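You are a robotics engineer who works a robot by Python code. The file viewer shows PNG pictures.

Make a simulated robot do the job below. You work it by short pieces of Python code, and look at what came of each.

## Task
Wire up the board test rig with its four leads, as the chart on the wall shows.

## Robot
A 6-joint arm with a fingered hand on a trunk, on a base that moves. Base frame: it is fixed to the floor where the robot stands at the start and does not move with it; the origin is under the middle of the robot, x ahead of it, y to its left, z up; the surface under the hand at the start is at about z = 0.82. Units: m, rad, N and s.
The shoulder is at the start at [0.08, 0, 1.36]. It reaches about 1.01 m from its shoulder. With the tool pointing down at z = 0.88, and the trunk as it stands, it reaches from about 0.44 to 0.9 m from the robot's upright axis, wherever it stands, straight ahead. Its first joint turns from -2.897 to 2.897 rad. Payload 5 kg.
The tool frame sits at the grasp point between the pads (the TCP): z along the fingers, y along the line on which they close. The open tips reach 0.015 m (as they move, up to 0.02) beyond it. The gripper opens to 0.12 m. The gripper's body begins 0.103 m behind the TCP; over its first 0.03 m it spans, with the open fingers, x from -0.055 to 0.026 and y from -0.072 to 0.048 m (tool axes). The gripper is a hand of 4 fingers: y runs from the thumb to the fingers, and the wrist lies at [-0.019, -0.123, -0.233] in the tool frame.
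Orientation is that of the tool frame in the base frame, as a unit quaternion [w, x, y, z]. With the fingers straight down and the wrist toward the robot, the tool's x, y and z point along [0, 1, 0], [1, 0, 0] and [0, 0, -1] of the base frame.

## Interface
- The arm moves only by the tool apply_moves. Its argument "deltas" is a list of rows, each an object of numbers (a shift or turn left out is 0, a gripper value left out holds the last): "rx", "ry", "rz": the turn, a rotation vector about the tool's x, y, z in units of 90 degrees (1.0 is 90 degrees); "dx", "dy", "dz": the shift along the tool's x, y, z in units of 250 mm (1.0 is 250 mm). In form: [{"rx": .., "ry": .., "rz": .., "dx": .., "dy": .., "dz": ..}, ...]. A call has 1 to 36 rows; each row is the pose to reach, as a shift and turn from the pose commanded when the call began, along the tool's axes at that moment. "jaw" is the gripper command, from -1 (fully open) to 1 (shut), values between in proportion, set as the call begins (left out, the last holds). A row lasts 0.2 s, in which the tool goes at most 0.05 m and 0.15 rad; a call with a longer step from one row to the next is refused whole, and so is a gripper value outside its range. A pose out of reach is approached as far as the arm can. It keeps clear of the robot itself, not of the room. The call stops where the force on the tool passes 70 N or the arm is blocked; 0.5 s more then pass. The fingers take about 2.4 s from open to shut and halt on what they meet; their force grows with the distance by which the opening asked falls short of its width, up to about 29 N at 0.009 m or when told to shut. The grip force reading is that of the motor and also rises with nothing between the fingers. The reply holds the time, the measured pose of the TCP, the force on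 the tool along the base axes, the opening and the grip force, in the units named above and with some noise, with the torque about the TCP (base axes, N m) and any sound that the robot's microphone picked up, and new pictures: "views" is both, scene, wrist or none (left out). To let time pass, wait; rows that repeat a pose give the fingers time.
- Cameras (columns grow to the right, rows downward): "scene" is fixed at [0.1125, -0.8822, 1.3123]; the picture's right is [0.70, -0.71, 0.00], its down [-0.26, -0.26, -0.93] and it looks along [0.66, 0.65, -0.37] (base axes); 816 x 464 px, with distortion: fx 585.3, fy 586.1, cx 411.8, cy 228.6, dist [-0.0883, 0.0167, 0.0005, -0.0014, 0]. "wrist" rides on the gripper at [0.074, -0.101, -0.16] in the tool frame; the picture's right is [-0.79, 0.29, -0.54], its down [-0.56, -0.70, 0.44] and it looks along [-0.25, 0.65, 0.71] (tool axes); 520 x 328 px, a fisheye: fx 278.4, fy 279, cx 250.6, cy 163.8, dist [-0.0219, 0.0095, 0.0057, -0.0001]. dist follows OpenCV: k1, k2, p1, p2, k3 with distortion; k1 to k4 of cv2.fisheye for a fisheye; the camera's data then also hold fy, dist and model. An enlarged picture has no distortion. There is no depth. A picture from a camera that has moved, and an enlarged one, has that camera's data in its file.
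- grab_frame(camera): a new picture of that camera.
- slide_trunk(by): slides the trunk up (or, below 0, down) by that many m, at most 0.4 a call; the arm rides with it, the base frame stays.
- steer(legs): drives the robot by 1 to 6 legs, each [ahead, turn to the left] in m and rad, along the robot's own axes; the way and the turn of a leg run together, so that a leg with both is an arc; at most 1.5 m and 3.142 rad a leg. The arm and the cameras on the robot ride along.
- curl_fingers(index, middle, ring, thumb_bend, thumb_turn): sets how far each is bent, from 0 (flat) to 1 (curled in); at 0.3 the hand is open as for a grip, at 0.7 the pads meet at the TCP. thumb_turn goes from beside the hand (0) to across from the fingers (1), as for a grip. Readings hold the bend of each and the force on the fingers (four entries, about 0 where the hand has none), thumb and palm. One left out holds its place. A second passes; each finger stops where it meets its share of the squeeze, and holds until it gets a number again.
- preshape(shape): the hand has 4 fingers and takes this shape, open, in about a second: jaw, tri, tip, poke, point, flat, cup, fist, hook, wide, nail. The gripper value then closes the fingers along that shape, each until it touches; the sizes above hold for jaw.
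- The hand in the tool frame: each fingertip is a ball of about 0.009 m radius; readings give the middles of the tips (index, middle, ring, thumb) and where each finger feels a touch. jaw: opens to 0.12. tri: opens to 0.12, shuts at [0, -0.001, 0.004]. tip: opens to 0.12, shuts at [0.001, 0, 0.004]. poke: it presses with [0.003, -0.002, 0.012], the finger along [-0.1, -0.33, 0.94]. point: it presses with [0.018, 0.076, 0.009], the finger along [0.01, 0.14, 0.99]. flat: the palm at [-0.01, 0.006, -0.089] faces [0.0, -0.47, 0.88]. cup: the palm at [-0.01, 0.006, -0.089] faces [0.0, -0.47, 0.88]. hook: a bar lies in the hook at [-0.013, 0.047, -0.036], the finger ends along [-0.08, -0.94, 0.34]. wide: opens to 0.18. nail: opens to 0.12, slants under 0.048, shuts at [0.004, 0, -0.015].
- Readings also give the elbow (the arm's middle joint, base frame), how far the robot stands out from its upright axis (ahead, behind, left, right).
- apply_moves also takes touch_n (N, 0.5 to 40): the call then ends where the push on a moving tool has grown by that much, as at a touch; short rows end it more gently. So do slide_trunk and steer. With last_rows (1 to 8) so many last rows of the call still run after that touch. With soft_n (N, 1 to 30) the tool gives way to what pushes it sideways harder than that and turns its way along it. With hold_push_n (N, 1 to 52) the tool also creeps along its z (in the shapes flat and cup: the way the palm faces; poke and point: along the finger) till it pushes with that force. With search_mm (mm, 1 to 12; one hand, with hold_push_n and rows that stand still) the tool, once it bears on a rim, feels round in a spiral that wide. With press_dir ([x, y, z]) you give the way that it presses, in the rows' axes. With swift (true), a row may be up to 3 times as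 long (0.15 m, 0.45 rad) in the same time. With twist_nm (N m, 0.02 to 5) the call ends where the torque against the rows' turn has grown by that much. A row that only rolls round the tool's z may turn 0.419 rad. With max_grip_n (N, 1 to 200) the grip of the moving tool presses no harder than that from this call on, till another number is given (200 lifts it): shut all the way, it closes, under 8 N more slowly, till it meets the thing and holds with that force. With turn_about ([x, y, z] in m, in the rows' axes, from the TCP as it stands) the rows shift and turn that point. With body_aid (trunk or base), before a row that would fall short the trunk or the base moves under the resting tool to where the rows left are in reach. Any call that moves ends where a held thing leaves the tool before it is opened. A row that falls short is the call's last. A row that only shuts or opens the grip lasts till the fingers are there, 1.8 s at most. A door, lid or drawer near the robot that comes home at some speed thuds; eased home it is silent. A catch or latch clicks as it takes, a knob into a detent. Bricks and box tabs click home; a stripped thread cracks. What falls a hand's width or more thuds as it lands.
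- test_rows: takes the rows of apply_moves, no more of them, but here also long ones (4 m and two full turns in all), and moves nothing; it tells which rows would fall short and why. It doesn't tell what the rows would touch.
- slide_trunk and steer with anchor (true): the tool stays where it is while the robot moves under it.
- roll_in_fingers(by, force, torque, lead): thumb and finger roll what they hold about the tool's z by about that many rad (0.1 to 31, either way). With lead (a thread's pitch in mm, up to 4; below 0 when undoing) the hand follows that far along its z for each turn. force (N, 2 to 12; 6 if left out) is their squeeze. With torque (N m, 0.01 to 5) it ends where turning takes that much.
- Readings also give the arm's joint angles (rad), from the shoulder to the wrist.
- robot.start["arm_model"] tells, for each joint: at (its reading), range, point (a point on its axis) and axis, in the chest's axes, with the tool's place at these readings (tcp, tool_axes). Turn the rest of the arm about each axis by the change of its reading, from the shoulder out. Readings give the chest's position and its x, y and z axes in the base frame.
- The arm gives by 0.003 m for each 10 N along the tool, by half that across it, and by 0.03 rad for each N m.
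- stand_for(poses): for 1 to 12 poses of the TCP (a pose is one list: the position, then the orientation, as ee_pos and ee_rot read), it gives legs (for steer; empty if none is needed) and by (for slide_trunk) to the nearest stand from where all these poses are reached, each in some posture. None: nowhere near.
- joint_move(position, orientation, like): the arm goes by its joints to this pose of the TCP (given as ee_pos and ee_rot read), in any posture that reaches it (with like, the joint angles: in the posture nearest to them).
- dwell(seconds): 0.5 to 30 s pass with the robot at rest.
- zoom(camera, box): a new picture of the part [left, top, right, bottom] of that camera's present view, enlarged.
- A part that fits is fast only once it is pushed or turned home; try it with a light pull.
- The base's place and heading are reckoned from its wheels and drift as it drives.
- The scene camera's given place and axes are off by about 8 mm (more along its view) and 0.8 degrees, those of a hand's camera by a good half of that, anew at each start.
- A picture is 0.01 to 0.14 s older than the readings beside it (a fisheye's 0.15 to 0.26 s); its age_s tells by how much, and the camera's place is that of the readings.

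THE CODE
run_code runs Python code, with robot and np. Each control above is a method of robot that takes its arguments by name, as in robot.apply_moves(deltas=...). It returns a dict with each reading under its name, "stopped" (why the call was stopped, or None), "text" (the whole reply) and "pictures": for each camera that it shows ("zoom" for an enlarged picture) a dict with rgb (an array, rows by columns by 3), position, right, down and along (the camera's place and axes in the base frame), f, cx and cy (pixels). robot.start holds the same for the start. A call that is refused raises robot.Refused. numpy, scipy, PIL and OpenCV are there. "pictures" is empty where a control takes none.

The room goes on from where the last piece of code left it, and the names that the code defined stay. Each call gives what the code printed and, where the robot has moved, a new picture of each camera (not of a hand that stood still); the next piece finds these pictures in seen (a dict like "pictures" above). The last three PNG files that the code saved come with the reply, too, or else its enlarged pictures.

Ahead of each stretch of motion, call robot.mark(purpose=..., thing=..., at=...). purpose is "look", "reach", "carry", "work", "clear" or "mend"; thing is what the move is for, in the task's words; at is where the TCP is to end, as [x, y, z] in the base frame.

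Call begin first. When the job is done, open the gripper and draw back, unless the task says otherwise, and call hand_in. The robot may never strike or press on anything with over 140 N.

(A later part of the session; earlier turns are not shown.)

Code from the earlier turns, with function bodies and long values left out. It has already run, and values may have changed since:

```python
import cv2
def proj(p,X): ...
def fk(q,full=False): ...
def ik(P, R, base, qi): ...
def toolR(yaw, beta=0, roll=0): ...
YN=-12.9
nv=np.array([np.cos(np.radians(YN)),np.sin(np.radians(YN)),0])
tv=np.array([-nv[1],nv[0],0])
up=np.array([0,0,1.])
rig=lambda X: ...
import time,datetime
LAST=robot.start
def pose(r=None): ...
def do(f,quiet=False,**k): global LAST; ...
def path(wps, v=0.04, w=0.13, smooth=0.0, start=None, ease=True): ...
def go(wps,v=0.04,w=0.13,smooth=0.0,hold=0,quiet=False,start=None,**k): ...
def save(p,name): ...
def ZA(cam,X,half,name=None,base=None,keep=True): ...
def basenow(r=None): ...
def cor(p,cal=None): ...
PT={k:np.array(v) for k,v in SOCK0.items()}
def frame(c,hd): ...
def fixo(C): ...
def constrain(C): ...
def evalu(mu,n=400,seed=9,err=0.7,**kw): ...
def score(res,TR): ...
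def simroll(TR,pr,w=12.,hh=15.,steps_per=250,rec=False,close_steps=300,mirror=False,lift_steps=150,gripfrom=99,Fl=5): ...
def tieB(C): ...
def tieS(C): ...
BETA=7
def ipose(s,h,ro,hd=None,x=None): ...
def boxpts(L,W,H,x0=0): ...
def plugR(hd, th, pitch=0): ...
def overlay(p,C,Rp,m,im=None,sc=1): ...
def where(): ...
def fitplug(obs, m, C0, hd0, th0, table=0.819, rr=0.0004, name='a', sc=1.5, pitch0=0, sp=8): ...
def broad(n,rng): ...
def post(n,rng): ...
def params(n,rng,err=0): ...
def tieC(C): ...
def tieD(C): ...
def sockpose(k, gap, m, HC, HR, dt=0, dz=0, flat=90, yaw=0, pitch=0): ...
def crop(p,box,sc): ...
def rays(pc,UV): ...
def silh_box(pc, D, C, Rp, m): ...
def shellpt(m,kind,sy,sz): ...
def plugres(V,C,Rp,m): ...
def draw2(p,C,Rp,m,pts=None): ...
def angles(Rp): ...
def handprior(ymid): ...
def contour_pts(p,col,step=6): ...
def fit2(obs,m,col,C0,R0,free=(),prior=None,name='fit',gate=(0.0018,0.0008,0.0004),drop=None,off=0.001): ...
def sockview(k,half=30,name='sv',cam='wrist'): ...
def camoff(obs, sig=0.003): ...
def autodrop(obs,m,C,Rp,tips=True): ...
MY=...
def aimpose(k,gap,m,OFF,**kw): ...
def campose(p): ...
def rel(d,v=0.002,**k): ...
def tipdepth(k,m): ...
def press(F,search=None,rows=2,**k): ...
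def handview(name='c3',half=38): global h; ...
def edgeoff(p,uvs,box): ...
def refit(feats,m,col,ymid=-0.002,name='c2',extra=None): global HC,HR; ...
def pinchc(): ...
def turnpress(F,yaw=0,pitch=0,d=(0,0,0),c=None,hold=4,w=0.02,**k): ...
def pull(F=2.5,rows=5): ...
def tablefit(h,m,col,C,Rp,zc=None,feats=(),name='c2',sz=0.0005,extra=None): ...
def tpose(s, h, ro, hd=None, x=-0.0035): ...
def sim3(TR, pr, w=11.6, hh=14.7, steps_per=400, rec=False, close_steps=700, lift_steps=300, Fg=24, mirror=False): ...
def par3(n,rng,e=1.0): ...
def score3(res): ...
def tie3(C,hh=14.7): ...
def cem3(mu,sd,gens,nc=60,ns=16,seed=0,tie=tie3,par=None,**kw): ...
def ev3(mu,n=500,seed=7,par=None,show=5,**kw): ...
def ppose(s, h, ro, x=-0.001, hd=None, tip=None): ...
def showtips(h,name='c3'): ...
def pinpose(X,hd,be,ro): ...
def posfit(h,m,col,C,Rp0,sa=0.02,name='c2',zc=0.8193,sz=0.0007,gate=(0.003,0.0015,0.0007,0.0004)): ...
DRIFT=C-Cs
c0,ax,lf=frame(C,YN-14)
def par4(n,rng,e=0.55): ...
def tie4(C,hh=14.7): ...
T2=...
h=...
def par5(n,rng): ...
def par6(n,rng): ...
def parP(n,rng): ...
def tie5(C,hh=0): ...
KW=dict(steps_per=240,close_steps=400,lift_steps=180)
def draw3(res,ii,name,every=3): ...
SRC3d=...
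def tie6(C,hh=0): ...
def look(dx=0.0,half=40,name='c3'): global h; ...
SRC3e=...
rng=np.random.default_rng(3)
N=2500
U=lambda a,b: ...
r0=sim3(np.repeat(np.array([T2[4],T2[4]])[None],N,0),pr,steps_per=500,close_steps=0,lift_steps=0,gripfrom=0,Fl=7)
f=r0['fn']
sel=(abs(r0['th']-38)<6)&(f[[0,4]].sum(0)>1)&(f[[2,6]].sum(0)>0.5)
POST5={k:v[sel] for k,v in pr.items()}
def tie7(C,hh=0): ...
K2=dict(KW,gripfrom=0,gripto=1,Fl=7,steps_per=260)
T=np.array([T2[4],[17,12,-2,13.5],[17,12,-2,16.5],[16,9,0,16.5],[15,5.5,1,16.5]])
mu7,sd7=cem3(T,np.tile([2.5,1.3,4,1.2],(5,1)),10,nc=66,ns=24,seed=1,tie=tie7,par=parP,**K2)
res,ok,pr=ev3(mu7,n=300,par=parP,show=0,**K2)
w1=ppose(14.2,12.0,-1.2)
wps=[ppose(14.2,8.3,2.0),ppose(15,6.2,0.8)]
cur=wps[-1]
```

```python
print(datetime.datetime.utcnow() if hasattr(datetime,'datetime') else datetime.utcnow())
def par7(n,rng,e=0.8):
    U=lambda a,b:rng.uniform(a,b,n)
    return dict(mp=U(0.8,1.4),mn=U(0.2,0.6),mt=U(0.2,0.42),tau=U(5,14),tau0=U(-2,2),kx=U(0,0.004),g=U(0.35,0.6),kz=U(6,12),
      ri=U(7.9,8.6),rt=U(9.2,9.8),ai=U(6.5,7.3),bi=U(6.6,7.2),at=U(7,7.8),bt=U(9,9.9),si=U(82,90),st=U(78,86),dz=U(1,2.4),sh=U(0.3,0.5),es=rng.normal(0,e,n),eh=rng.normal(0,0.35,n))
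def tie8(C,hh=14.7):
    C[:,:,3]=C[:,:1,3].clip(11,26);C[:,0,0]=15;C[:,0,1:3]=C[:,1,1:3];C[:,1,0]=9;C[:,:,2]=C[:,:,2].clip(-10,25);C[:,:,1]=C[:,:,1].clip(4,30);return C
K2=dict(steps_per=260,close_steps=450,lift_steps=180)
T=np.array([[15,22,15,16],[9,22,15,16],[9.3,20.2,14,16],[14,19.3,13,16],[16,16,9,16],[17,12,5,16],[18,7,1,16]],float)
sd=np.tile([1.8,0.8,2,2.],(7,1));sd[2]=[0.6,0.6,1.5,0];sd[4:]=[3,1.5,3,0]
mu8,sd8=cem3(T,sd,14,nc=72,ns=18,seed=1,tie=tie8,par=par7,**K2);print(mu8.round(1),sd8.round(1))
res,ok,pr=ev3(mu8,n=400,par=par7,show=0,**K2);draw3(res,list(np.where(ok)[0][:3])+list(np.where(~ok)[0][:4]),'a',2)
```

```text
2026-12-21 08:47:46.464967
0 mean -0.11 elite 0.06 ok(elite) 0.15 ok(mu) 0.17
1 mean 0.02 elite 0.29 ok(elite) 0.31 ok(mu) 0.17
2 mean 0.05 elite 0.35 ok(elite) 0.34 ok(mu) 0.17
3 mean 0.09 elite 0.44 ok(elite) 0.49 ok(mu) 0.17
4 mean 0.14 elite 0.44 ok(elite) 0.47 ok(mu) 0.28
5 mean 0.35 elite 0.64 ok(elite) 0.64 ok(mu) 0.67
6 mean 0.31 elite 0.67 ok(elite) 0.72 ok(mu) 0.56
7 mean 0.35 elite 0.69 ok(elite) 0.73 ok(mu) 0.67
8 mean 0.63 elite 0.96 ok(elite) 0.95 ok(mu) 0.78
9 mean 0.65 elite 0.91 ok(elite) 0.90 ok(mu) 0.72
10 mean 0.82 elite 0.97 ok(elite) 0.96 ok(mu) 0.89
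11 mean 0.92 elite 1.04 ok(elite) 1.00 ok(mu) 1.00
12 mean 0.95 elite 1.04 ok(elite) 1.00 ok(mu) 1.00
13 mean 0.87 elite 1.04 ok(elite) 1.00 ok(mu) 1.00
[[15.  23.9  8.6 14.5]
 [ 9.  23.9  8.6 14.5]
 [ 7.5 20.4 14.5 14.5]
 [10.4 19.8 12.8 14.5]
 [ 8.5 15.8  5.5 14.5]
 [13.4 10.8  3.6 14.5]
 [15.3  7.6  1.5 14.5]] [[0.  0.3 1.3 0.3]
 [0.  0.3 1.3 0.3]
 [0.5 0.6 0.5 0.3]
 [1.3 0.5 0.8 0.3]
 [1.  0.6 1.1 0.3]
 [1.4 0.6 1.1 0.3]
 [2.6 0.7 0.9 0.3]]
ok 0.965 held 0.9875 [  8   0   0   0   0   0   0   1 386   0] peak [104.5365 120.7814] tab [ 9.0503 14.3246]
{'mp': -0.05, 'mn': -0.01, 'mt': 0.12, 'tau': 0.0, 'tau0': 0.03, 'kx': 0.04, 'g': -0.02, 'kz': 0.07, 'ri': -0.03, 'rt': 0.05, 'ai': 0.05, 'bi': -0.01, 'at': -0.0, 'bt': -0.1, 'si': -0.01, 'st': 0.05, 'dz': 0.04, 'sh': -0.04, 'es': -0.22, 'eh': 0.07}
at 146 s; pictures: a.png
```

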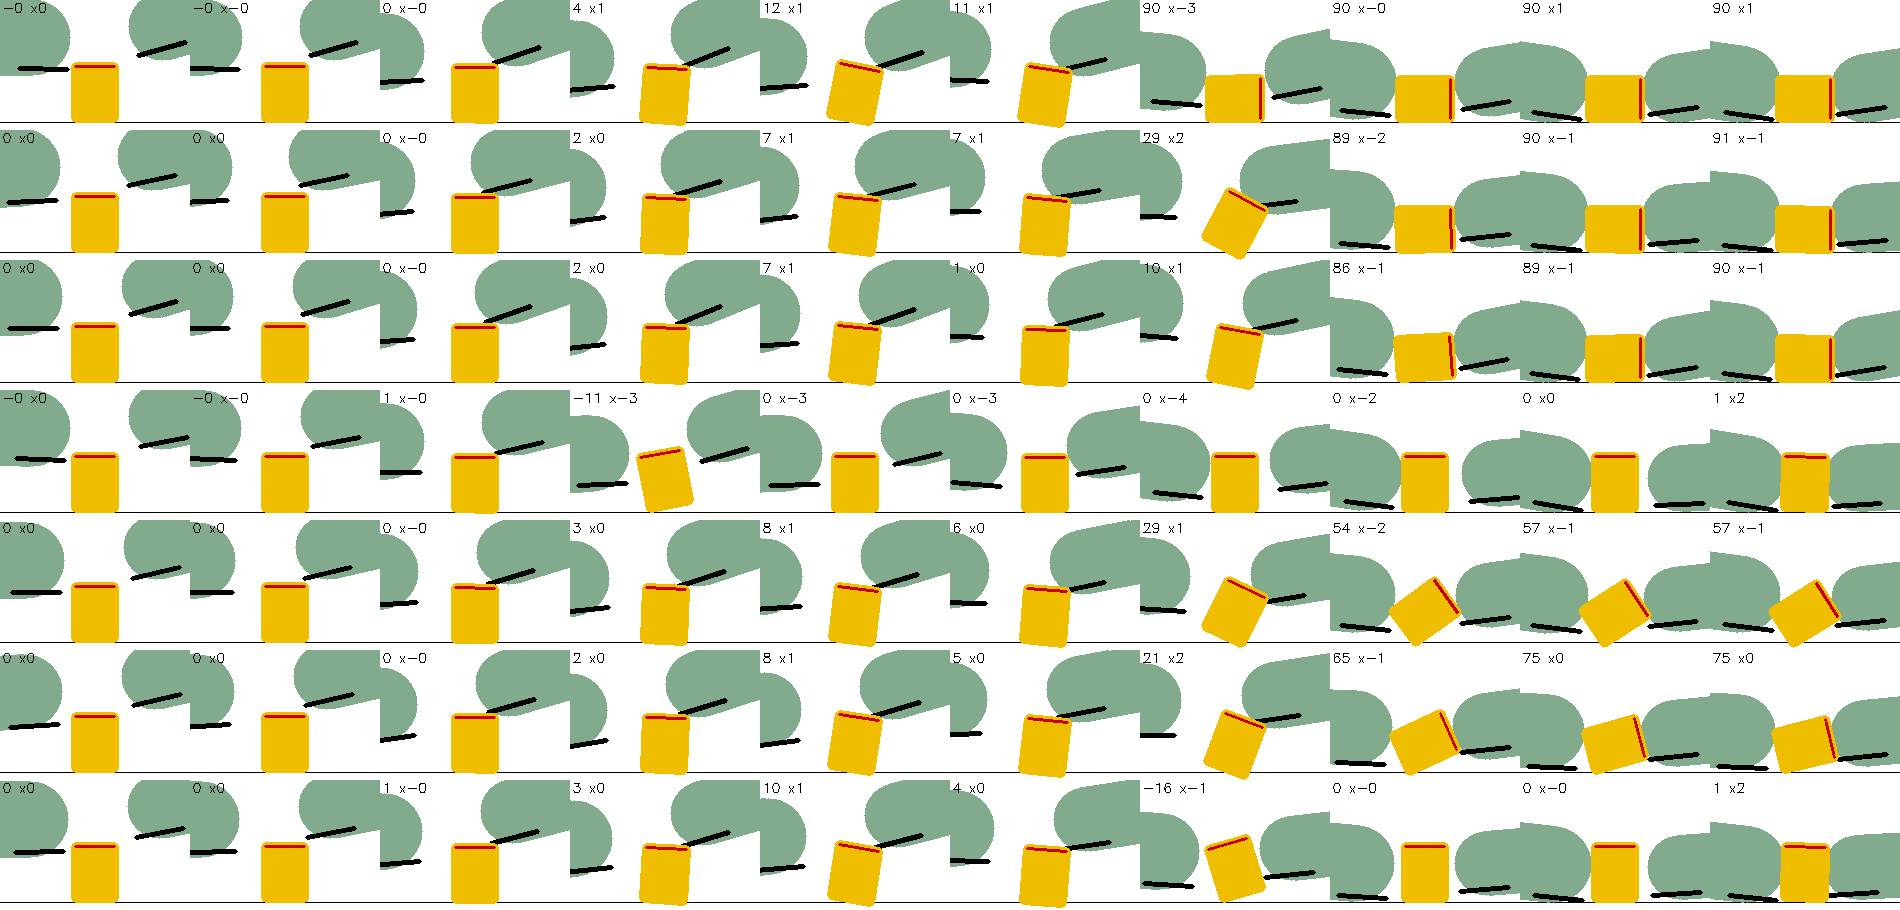

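```python
def score3(res):
    ph=res['phi'];ok=(ph>72)&(ph<104)&res['held']&(res['peak']<36)
    return ok*1.0+0.5*np.exp(-((ph-90)/30)**2)*res['held']+0.3*np.exp(-((res['th1']-90)/45)**2)-0.04*np.maximum(res['peak']-26,0).clip(max=40)-0.005*np.maximum(res['tab']-25,0).clip(max=40),ok
def tie9(C,hh=14.7):
    C[:,:,3]=C[:,:1,3].clip(9,26);C[:,0,0]=15;C[:,0,1:3]=C[:,1,1:3];C[:,1,0]=8;C[:,:,2]=C[:,:,2].clip(-10,25);C[:,:,1]=C[:,:,1].clip(4,30);return C
T=np.array([[15,21.7,15,15],[8,21.7,15,15],[8.1,20.5,14,15],[12,19.7,13,15],[15,16.5,9,15],[17,12,5,15],[18,7,1,15]],float)
sd=np.tile([1.5,0.6,2,2.],(7,1));sd[2]=[0.4,0.4,1.5,0];sd[4:]=[2.5,1.2,3,0]
mu9,sd9=cem3(T,sd,16,nc=72,ns=18,seed=2,tie=tie9,par=par7,**K2);print(mu9.round(1),sd9.round(1))
res,ok,pr=ev3(mu9,n=400,par=par7,show=0,**K2);draw3(res,list(np.where(ok)[0][:3])+list(np.where(~ok)[0][:4]),'a',2)
```

```text
0 mean -0.27 elite 0.01 ok(elite) 0.04 ok(mu) 0.06
1 mean -0.11 elite 0.09 ok(elite) 0.11 ok(mu) 0.17
2 mean -0.06 elite 0.12 ok(elite) 0.15 ok(mu) 0.22
3 mean 0.06 elite 0.40 ok(elite) 0.34 ok(mu) 0.33
4 mean -0.01 elite 0.21 ok(elite) 0.20 ok(mu) 0.06
5 mean 0.07 elite 0.35 ok(elite) 0.26 ok(mu) 0.22
6 mean 0.03 elite 0.33 ok(elite) 0.26 ok(mu) 0.22
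7 mean 0.05 elite 0.39 ok(elite) 0.30 ok(mu) 0.22
8 mean -0.00 elite 0.27 ok(elite) 0.20 ok(mu) 0.06
9 mean 0.42 elite 0.84 ok(elite) 0.56 ok(mu) 0.33
10 mean 0.30 elite 0.70 ok(elite) 0.48 ok(mu) 0.56
11 mean 0.36 elite 0.70 ok(elite) 0.48 ok(mu) 0.28
12 mean 0.44 elite 0.79 ok(elite) 0.56 ok(mu) 0.56
13 mean 0.44 elite 0.80 ok(elite) 0.56 ok(mu) 0.39
14 mean 0.58 elite 0.89 ok(elite) 0.59 ok(mu) 0.33
15 mean 0.54 elite 0.95 ok(elite) 0.61 ok(mu) 0.33
[[15.  23.8 16.  15.1]
 [ 8.  23.8 16.  15.1]
 [ 7.1 20.5 13.8 15.1]
 [11.6 20.3 14.  15.1]
 [16.  14.3  8.8 15.1]
 [16.1 10.8  5.7 15.1]
 [17.1  5.8  1.4 15.1]] [[0.  0.3 1.8 0.3]
 [0.  0.3 1.8 0.3]
 [0.4 0.3 0.5 0.3]
 [0.9 0.6 0.8 0.3]
 [0.6 0.9 0.6 0.3]
 [0.7 0.9 1.6 0.3]
 [0.8 0.7 1.  0.3]]
ok 0.575 held 0.9475 [115   0   0   0   0   0   2  29 233   0] peak [26.6672 35.4202] tab [23.821  31.0034]
{'mp': 0.01, 'mn': -0.18, 'mt': 0.23, 'tau': -0.24, 'tau0': -0.18, 'kx': 0.04, 'g': -0.05, 'kz': -0.03, 'ri': 0.1, 'rt': -0.08, 'ai': 0.03, 'bi': -0.13, 'at': -0.08, 'bt': 0.01, 'si': -0.02, 'st': -0.03, 'dz': -0.04, 'sh': 0.07, 'es': -0.29, 'eh': 0.21}
at 146 s; pictures: a.png
```

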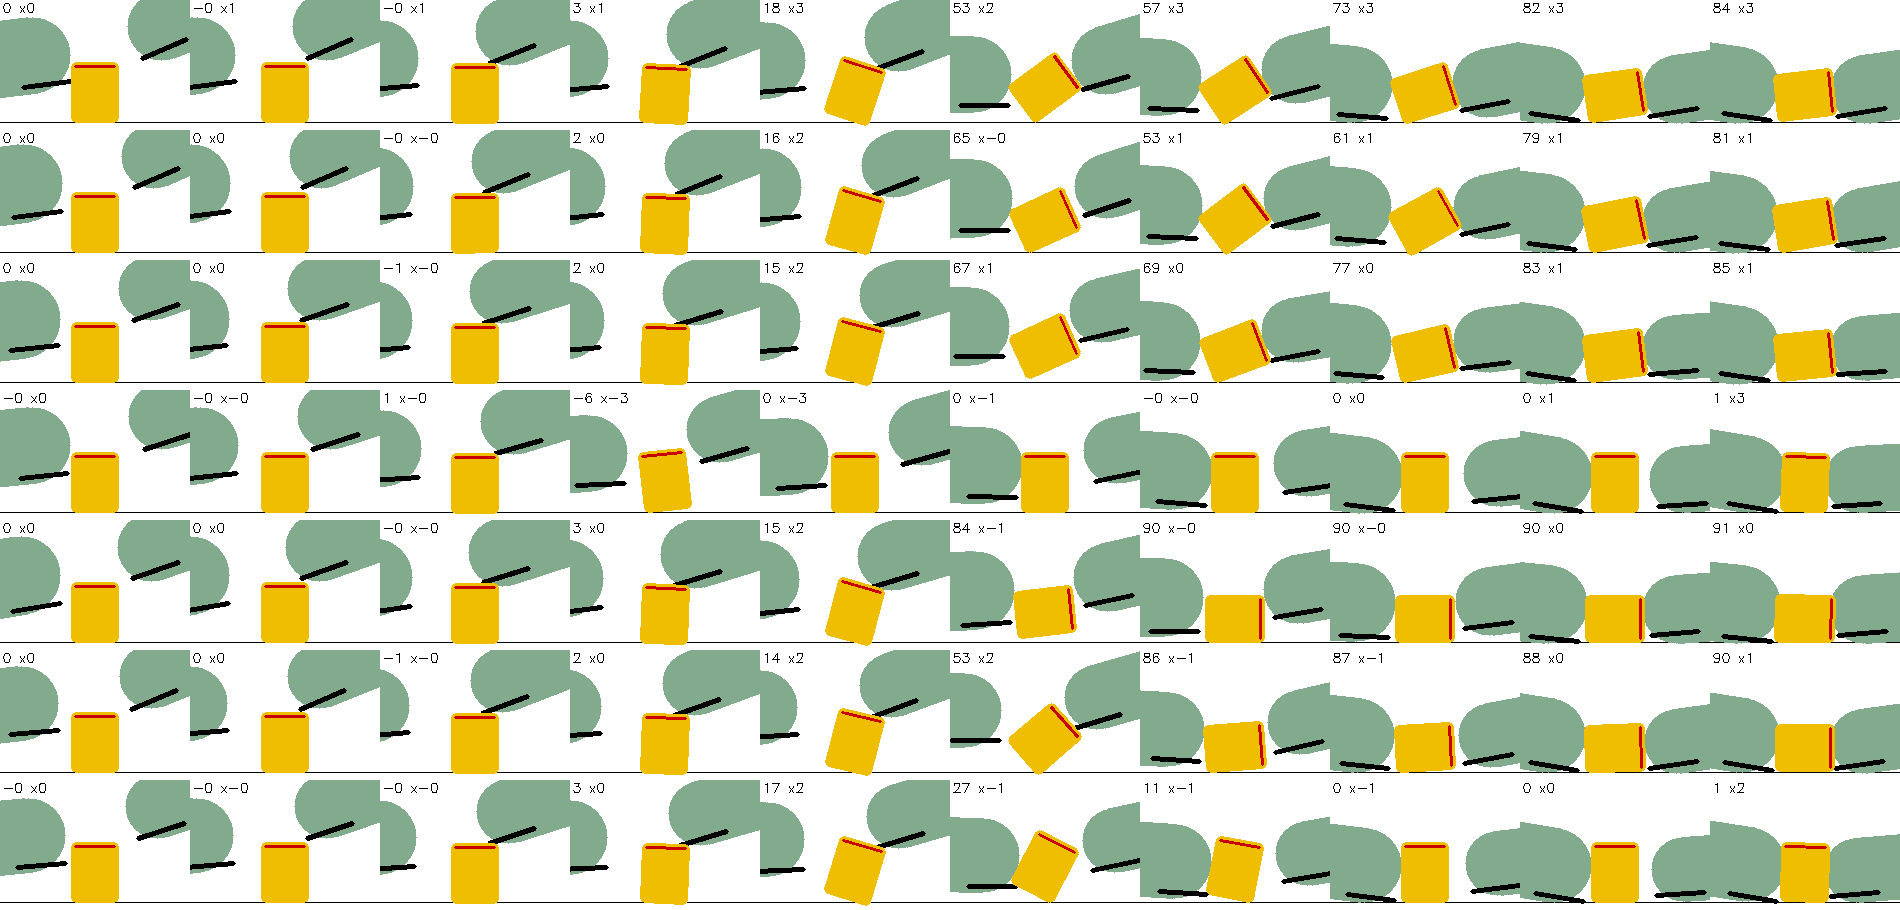

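```python
AL=[51.7]
def score3(res):
    ph=res['phi'];ok=(abs(ph-AL[0])<9)&res['held']&(res['peak']<34);ok2=(ph>AL[0])&(ph<104)&res['held']&(res['peak']<34)
    return np.maximum(ok*1.0,ok2*0.9)+0.3*np.exp(-((ph-AL[0])/25)**2)*res['held']-0.04*np.maximum(res['peak']-24,0).clip(max=40)-0.01*np.maximum(res['tab']-10,0).clip(max=40),ok|ok2
def par8(n,rng,e=0.7):
    p=par7(n,rng,e);U=lambda a,b:rng.uniform(a,b,n);p.update(mt=U(0.18,0.5),mn=U(0.15,0.7),bt=U(8.3,9.9));return p
def tieA(C,hh=14.7):
    C[:,:,3]=C[:,:1,3].clip(4,20);C[:,0,0]=C[:,1,0];C[:,0,2]=C[:,1,2];C[:,0,1]=hh+9.5;C[:,:,2]=C[:,:,2].clip(-5,22);return C
K3=dict(steps_per=280,close_steps=350,lift_steps=180,Fg=14)
T=np.array([[5,24,12.8,13.3],[5,20.6,12.8,13.3],[10.3,20.6,12.8,13.3],[14,18.2,12.5,13.3]])
res,ok,pr=ev3(T,n=400,par=par8,show=0,**K3)
muY,sdY=cem3(T,np.tile([1.2,0.7,1.5,1.2],(4,1)),12,nc=66,ns=24,seed=2,tie=tieA,par=par8,**K3);print(muY.round(1),sdY.round(1))
res,ok,pr=ev3(muY,n=400,par=par8,show=0,**K3);draw3(res,list(np.where(ok)[0][:3])+list(np.where(~ok)[0][:4]),'a',1)
```

```text
ok 0.3625 held 0.365 [ 0  1  0  0  1  1 27 72 41  3] peak [22.0139 27.4982] tab [0. 0.]
{'mp': -0.03, 'mn': -0.07, 'mt': -0.55, 'tau': -0.06, 'tau0': -0.04, 'kx': 0.06, 'g': -0.05, 'kz': 0.19, 'ri': 0.06, 'rt': 0.06, 'ai': -0.21, 'bi': 0.09, 'at': 0.05, 'bt': 0.02, 'si': -0.06, 'st': -0.11, 'dz': 0.01, 'sh': -0.07, 'es': 0.32, 'eh': -0.14}
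0 mean 0.12 elite 0.54 ok(elite) 0.59 ok(mu) 0.29
1 mean 0.37 elite 0.76 ok(elite) 0.83 ok(mu) 0.58
2 mean 0.71 elite 0.94 ok(elite) 0.94 ok(mu) 0.83
3 mean 0.82 elite 1.03 ok(elite) 0.99 ok(mu) 0.88
4 mean 0.90 elite 1.05 ok(elite) 1.00 ok(mu) 0.96
5 mean 0.84 elite 0.99 ok(elite) 0.95 ok(mu) 0.92
6 mean 1.00 elite 1.09 ok(elite) 1.00 ok(mu) 1.00
7 mean 0.95 elite 1.02 ok(elite) 1.00 ok(mu) 1.00
8 mean 0.95 elite 1.01 ok(elite) 0.96 ok(mu) 0.96
9 mean 1.01 elite 1.07 ok(elite) 0.98 ok(mu) 0.96
10 mean 0.95 elite 1.03 ok(elite) 0.94 ok(mu) 0.92
11 mean 0.93 elite 1.03 ok(elite) 0.96 ok(mu) 0.96
[[ 7.  24.2 14.2 13.9]
 [ 7.  21.4 14.2 13.9]
 [10.4 20.2 12.6 13.9]
 [17.7 17.2 11.  13.9]] [[0.4 0.  1.3 0.3]
 [0.4 0.6 1.3 0.3]
 [1.1 0.4 0.7 0.3]
 [0.5 0.3 0.8 0.3]]
ok 0.9825 held 0.995 [  1   2   0   1  20  78 113 131  45   7] peak [18.1989 22.7546] tab [0.     9.3364]
{'mp': -0.02, 'mn': 0.08, 'mt': 0.05, 'tau': -0.04, 'tau0': -0.05, 'kx': 0.07, 'g': 0.02, 'kz': 0.01, 'ri': 0.05, 'rt': -0.05, 'ai': 0.04, 'bi': 0.04, 'at': 0.03, 'bt': -0.02, 'si': 0.01, 'st': -0.03, 'dz': 0.02, 'sh': 0.03, 'es': -0.06, 'eh': 0.06}
at 146 s; pictures: a.png
```

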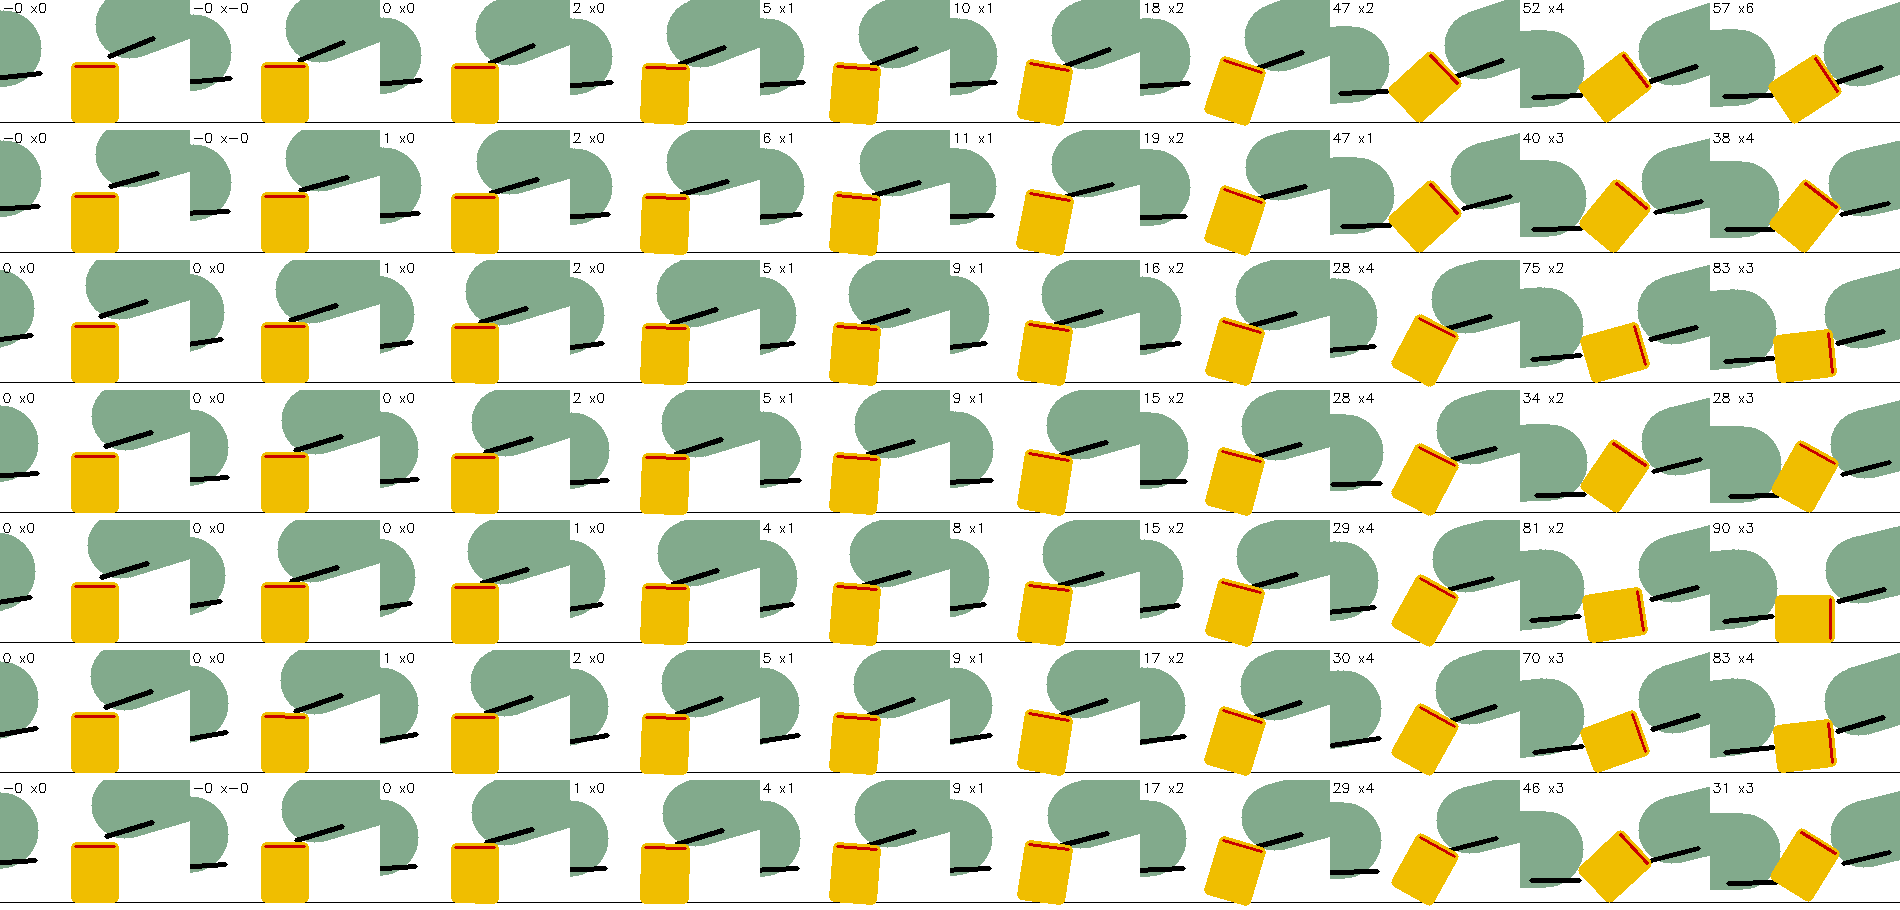

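```python
C,Rp=posfit(h,MY,'yellow',c0+lf*0.001+ax*0.002+up*0.0066,plugR(YN-14,0),sa=0.06)
hN=YN+np.degrees(np.arctan2(Rp[:,0]@tv,Rp[:,0]@nv));c0,ax,lf=frame(C,hN);cN=C.copy()
cur=campose(h)
robot.mark(purpose='mend',thing='other plug of the yellow lead',at=[float(x) for x in ppose(17.7,19,11)[0]])
w0=ppose(15.5,24,8);w1=ppose(7.0,27.5,14)
go([w0],v=0.006,w=0.05,start=cur,quiet=True)
go([w1],v=0.004,w=0.04,start=w0,jaw=0.808,quiet=True)
go([ppose(7.0,21,14)],v=0.0012,start=w1,touch_n=2.0)
h=crop(ZA('wrist',cN+up*0.004,40),(0,0,520,520),1.7)
C,Rp=posfit(h,MY,'yellow',cN,Rp,sa=0.05);showtips(h);print(LAST['finger forces'],LAST['fingertips'][::3])
```

```text
rms 0.34 sd mm [0.4 0.2 0.6] deg [1.6 1.4 1.7] {} off []
rig [ 0.7942 -0.3261  0.8268] loc [2.2 1.2 6.8] yaw(rig) -16.8 pitch 0.0 left side up 86.1
t 149.9 stop stopped in row 5: the force on the tool changed by as much as was asked; the commanded pose now lies on the row's line, as far along as the tool got rig [ 0.7906 -0.3204  0.8262] F(rig) [-1.  -0.2  1.4] M [0.02, 0.02, -0.02] open 0.0119 grip 0.0 q [0.515, 0.735, 0.0, 1.072, -0.892, -1.627, 1.459]
   > touch: [[0.0001, 0.0073, -0.0069], -, -, -]
   > joints allow a turn about the tool's z of: [0.524, -3.142]
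   > stopped in row 5: the force on the tool changed by as much as was asked; the commanded pose now lies on the row's line, as far along as the tool got
rms 0.38 sd mm [0.4 0.3 0.5] deg [2.2 1.3 1.1] {} off []
rig [ 0.7943 -0.3266  0.8274] loc [ 0.2 -0.5  7.4] yaw(rig) -16.1 pitch 0.6 left side up 86.1
tip x,s,h [-0.2 -6.5 25.8]
tip x,s,h [-2.4 24.4 20.5]
[2.0, 0.0, 0.0, 0.1, 0.0, 0.0] [[0.0044, 0.0151, -0.015], [0.0025, -0.0162, -0.0175]]
at 150 s; pictures: scene, wrist, c2.png, c3.png
```

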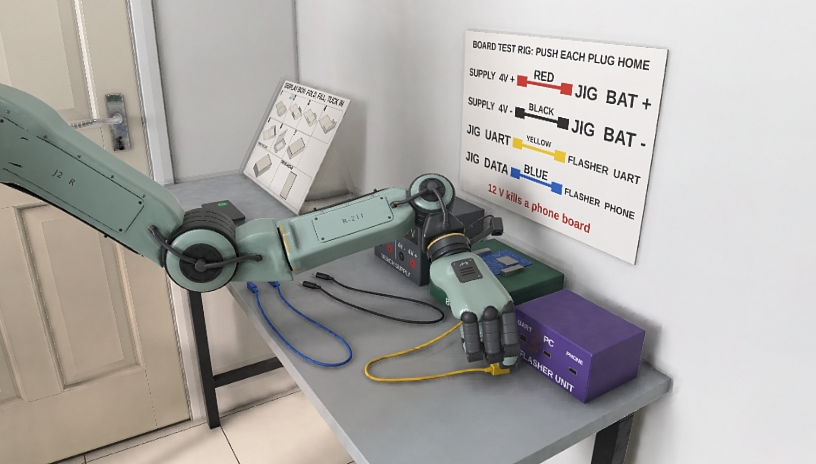

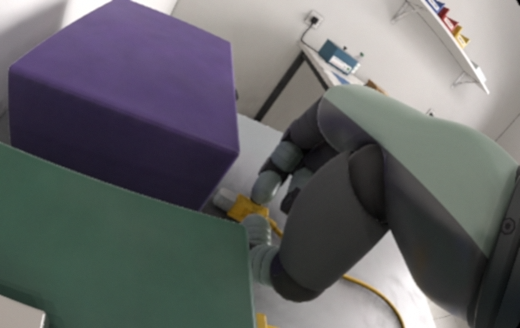

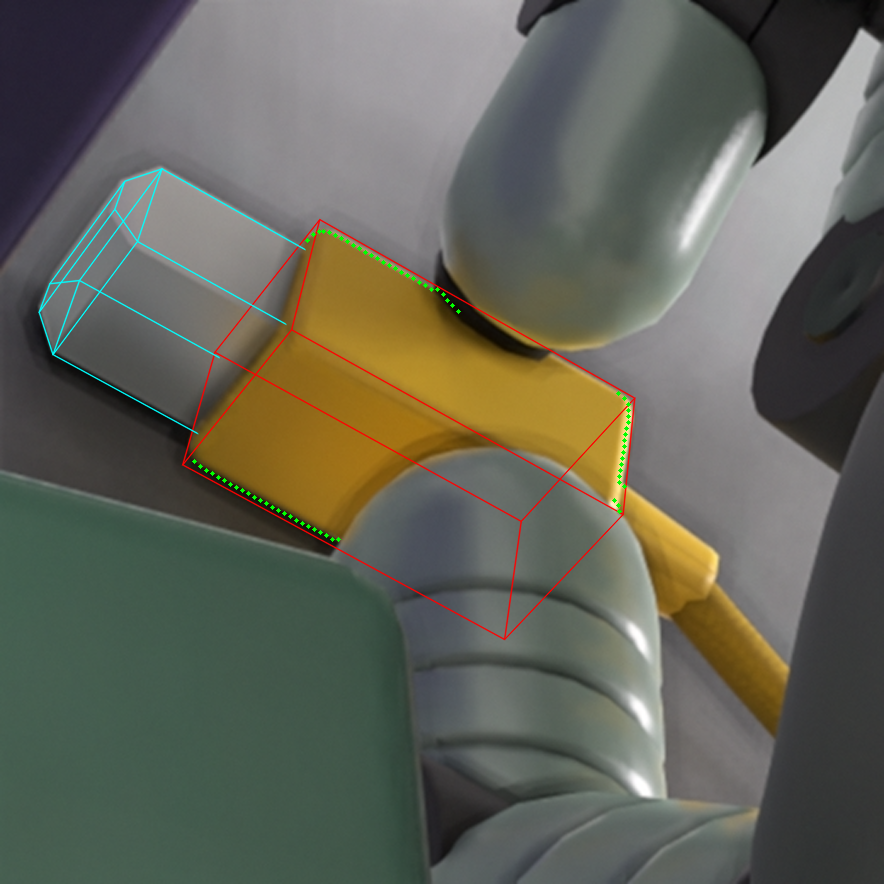

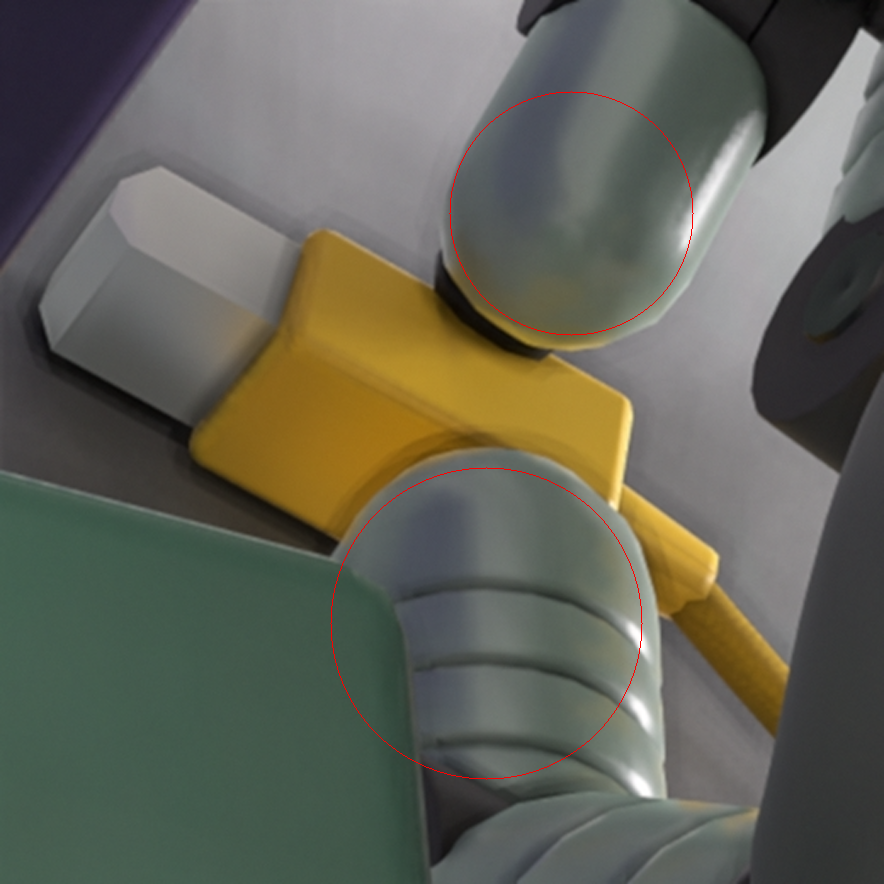

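```python
T=np.array([[8.2,24.2,14,13.6],[8.2,21.6,14,13.6],[11.6,20.3,12.6,13.6],[18.0,17.2,11,13.6]])
res,ok,pr=ev3(T,n=300,par=lambda n,r:par8(n,r,0.45),show=0,**K3)
if ok.mean()>0.8:
    cur=ppose(8.2,22.2,14);wps=[ppose(*t[:3]) for t in T[1:]]
    go(wps,v=0.0013,w=0.03,start=cur);cur=wps[-1];look()
```

```text
ok 0.93 held 0.9733333333333334 [  1  12   0   0  19  42 150  62   5   1] peak [16.4455 20.4254] tab [0.     8.6718]
{'mp': 0.12, 'mn': -0.01, 'mt': 0.24, 'tau': -0.05, 'tau0': -0.17, 'kx': 0.02, 'g': -0.0, 'kz': 0.0, 'ri': 0.04, 'rt': -0.19, 'ai': 0.16, 'bi': 0.05, 'at': -0.06, 'bt': 0.06, 'si': 0.04, 'st': 0.08, 'dz': -0.24, 'sh': 0.01, 'es': -0.25, 'eh': -0.09}
t 152.1 stop None rig [ 0.7885 -0.3293  0.8226] F(rig) [-0.2  0.2  0.4] M [0.01, -0.02, 0.03] open 0.0116 grip 0.0 q [0.545, 0.738, 0.0, 1.08, -0.833, -1.627, 1.44]
   > joints allow a turn about the tool's z of: [0.524, -3.142]
tip x,s,h [ -1.  -17.9  18.3]
tip x,s,h [-2.8 13.5 15.6]
[0.1, 0.0, 0.0, 0.0, 0.2, 0.1] [[0.0038, 0.0152, -0.0141], [0.0025, -0.0162, -0.0175]] None
at 152 s; pictures: scene, wrist, c3.png
```

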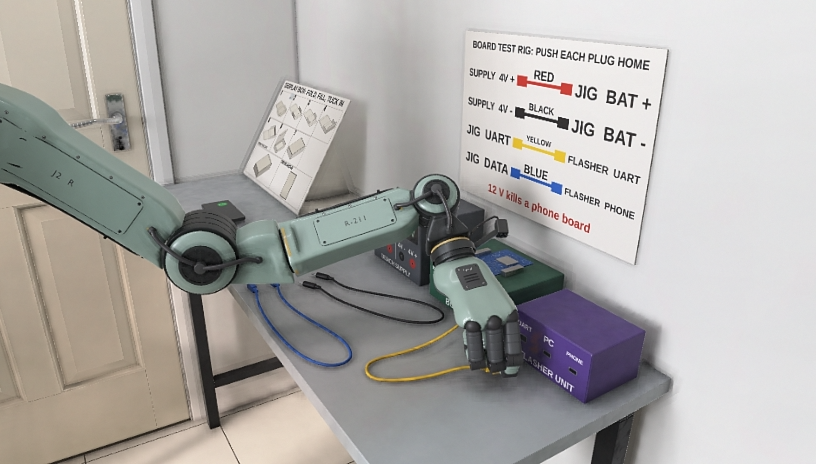

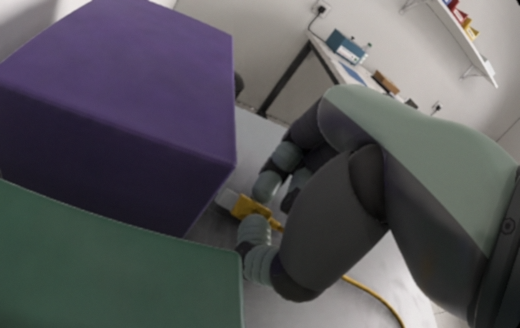

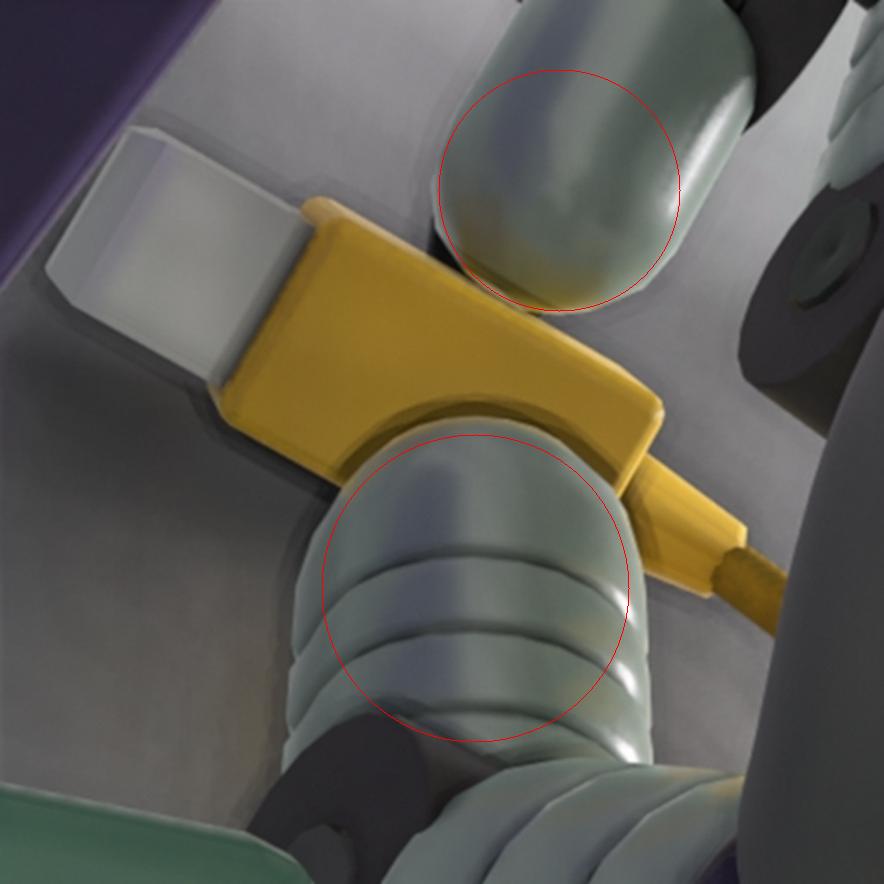

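```python
robot.mark(purpose='carry',thing='other plug of the yellow lead to FLASHER UART',at=[float(x) for x in PT['fuart']-nv*0.02])
do(robot.apply_moves,deltas=[{}]*2,jaw=1,max_grip_n=3,quiet=True);print(LAST['touch'],LAST['finger forces'])
if LAST['opening']>0.009:
    P,R=pose();w1=(P+up*0.008-ax*0.002,R)
    go([w1],v=0.003,max_grip_n=12,hold=1)
look()
Pc,Rc=campose(h);HC=np.array([0.0055,-0.001,-0.0085]);HR=toolR(0,BETA,-11).T@plugR(0,-40)
C,Rp=refit([],MY,'yellow',ymid=-0.001)
def inhand():
    a_=HR[:,0];print('HC',(HC*1000).round(1),'in-hand yaw(left) %.1f lean %.1f alpha %.1f'%(np.degrees(np.arctan2(-a_[1],a_[0])),np.degrees(np.arcsin(a_[2])),np.degrees(np.arctan2(HR[1,1],-HR[2,1]))))
inhand()
```

```text
[[0.0022, 0.0077, -0.0078], None, None, [0.0028, -0.0089, -0.0068]] [3.4, 0.1, 0.0, 0.0, 3.7, 0.0]
t 154.4 stop None rig [ 0.7862 -0.3291  0.8291] F(rig) [ 0.3 -0.4  0.2] M [-0.01, 0.01, -0.02] open 0.0095 grip 12.4 q [0.545, 0.735, 0.0, 1.108, -0.834, -1.642, 1.422]
   > touch: [[0.0033, 0.008, -0.0092], -, -, [0.0044, -0.0086, -0.0069]]
   > joints allow a turn about the tool's z of: [0.524, -3.142]
tip x,s,h [ -3.5 -16.2  26.3]
tip x,s,h [-4.9 14.4 22.3]
[10.5, 0.1, 0.0, 0.0, 11.1, 0.0] [[0.0048, 0.0141, -0.0144], [0.0037, -0.0167, -0.0164]] [[0.0033, 0.008, -0.0092], None, None, [0.0044, -0.0086, -0.0069]]
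rms 0.51 sd mm [1.  0.7 1.1] deg [1.  4.3 0.4] {} off []
in hand [ 0.0052  0.0001 -0.0071] yaw(rig) -16.4 pitch -0.1 left side up 47.9
HC [ 5.2  0.1 -7.1] in-hand yaw(left) 0.4 lean 6.6 alpha 53.2
at 154 s; pictures: scene, wrist, c3.png, c2.png
```

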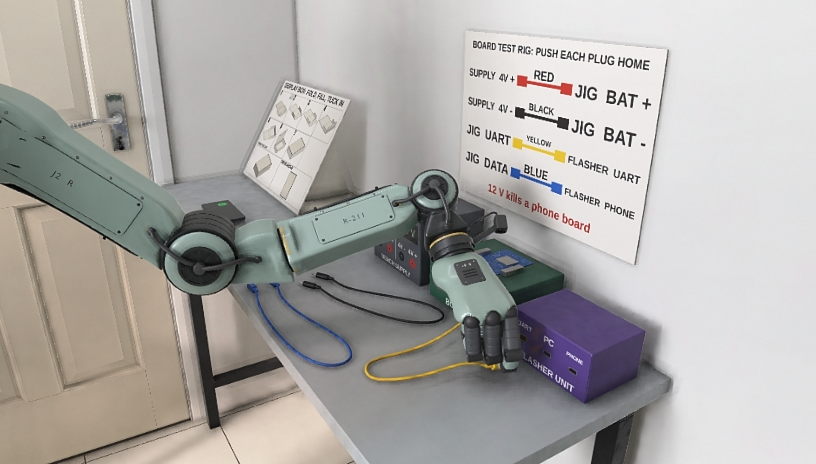

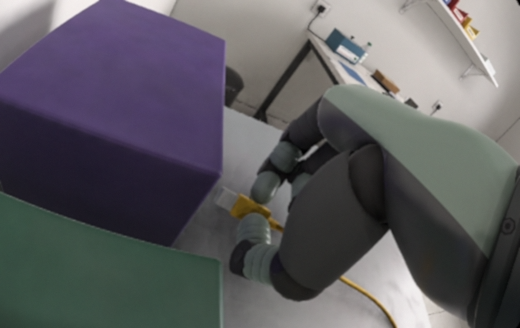

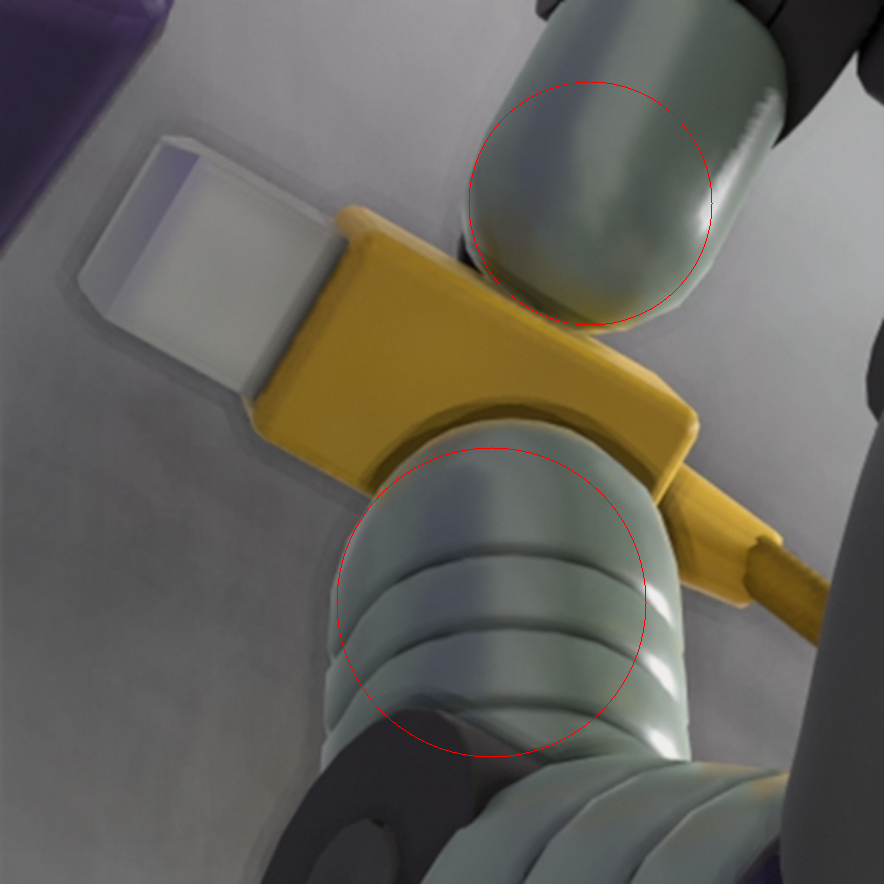

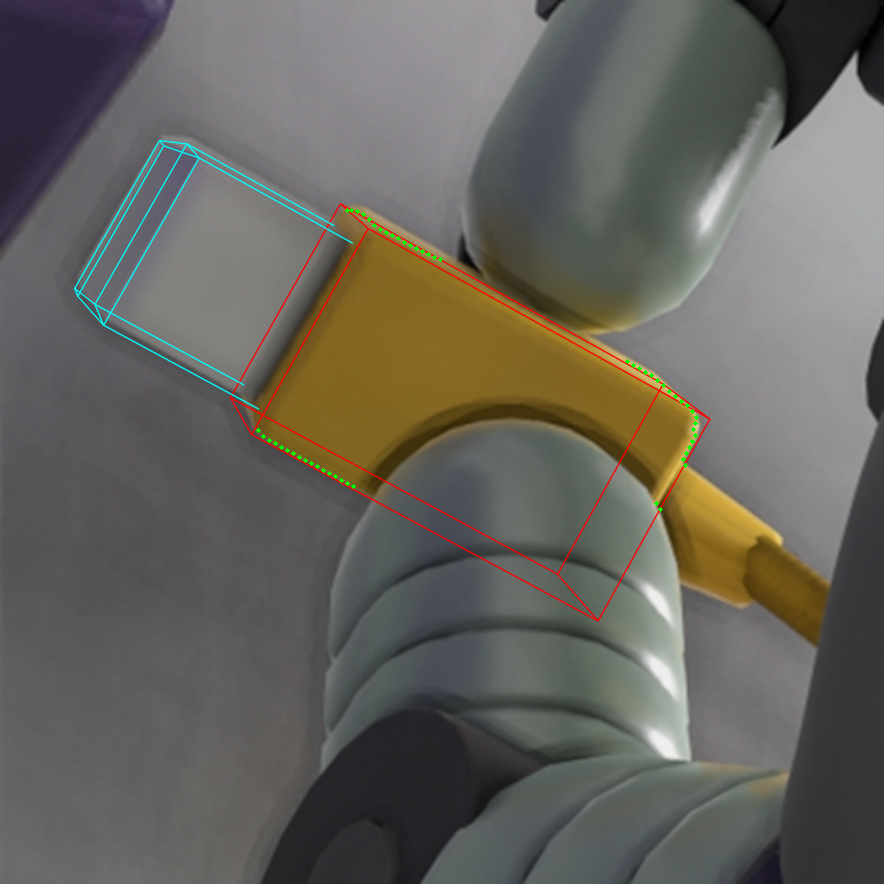

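```python
P,R=pose();h=crop(ZA('wrist',P+R@(HC+HR[:,0]*0.006),34),(0,0,520,520),1.8);save(h,'c3')
def ikpath(wps,v=0.02,w=0.08,smooth=0.0,base=None,start=None,qs=None):
    base=base or basenow();q=np.array(qs if qs is not None else LAST['joint angles']);Q=[];E=[];Zs=[]
    for p,R in path(wps,v,w,smooth,start):
        q,e=ik(p,R,base,q);Q.append(q);E.append(e);J=fk(q,True)[2];Zs.append([J[3][2]+base[3],rig(J[3]+[base[0],base[1],0])[0]])
    Q=np.array(Q);Zs=np.array(Zs);i=Zs[:,0].argmin()
    print('rows',len(Q),'maxerr %.4f'%max(E),'qmin',Q.min(0).round(2),'qmax',Q.max(0).round(2),'maxstep %.2f'%(np.abs(np.diff(Q,axis=0)).max() if len(Q)>1 else 0),'elbow low z,n',Zs[i].round(3))
    return max(E),Q
OFF=-DRIFT*[1,1,0]
a1=aimpose('fuart',0.032,MY,OFF,flat=-90,pitch=8,dz=0.008);a2=aimpose('fuart',-0.0132,MY,OFF,flat=-90,yaw=-10)
ikpath([a1,a2]);print(rig(a1[0]),a1[1].round(2))
HANDPTS=dict(dip=([0.005,0.033,-0.015],0.0095),pip=([0.007,0.053,-0.033],0.0115),mid=([-0.014,0.045,-0.03],0.0115),ring=([-0.036,0.04,-0.036],0.0115),cam=([0.074,-0.101,-0.16],0.02),wrist=([-0.019,-0.123,-0.233],0.06))
for k,(x_,r_) in HANDPTS.items(): print(k,rig(a1[0]+a1[1]@x_),rig(a2[0]+a2[1]@x_))
s=ZA('scene',pinchc(),60);im=s['rgb'].copy()
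for k,(x_,r_) in HANDPTS.items():
    X=P+R@x_;u,v=proj(cor(s),X);cv2.circle(im,(int(u),int(v)),int(r_*s['f']/np.linalg.norm(X-s['position'])),(255,0,0),1)
save(dict(rgb=im),'s')
```

```text
rows 16 maxerr 0.0000 qmin [ 0.56  0.72  0.    0.81 -0.8  -1.8   1.04] qmax [ 0.88  1.    0.    1.28  0.11 -1.65  1.4 ] maxstep 0.11 elbow low z,n [0.973 0.459]
[ 0.776  -0.3174  0.8551] [[ 0.93 -0.1   0.35]
 [-0.29 -0.8   0.53]
 [ 0.22 -0.6  -0.77]]
dip [ 0.78   -0.3531  0.848 ] [ 0.8181 -0.3479  0.8437]
pip [ 0.7794 -0.38    0.8504] [ 0.8132 -0.3743  0.8462]
mid [ 0.7591 -0.3702  0.8482] [ 0.7947 -0.3611  0.8467]
ring [ 0.736  -0.3681  0.8508] [ 0.7729 -0.3552  0.8526]
cam [ 0.8042 -0.3378  1.0552] [ 0.8728 -0.342   1.0455]
wrist [ 0.6958 -0.3568  1.1037] [ 0.7704 -0.3433  1.1086]
at 154 s; pictures: c3.png, s.png
```

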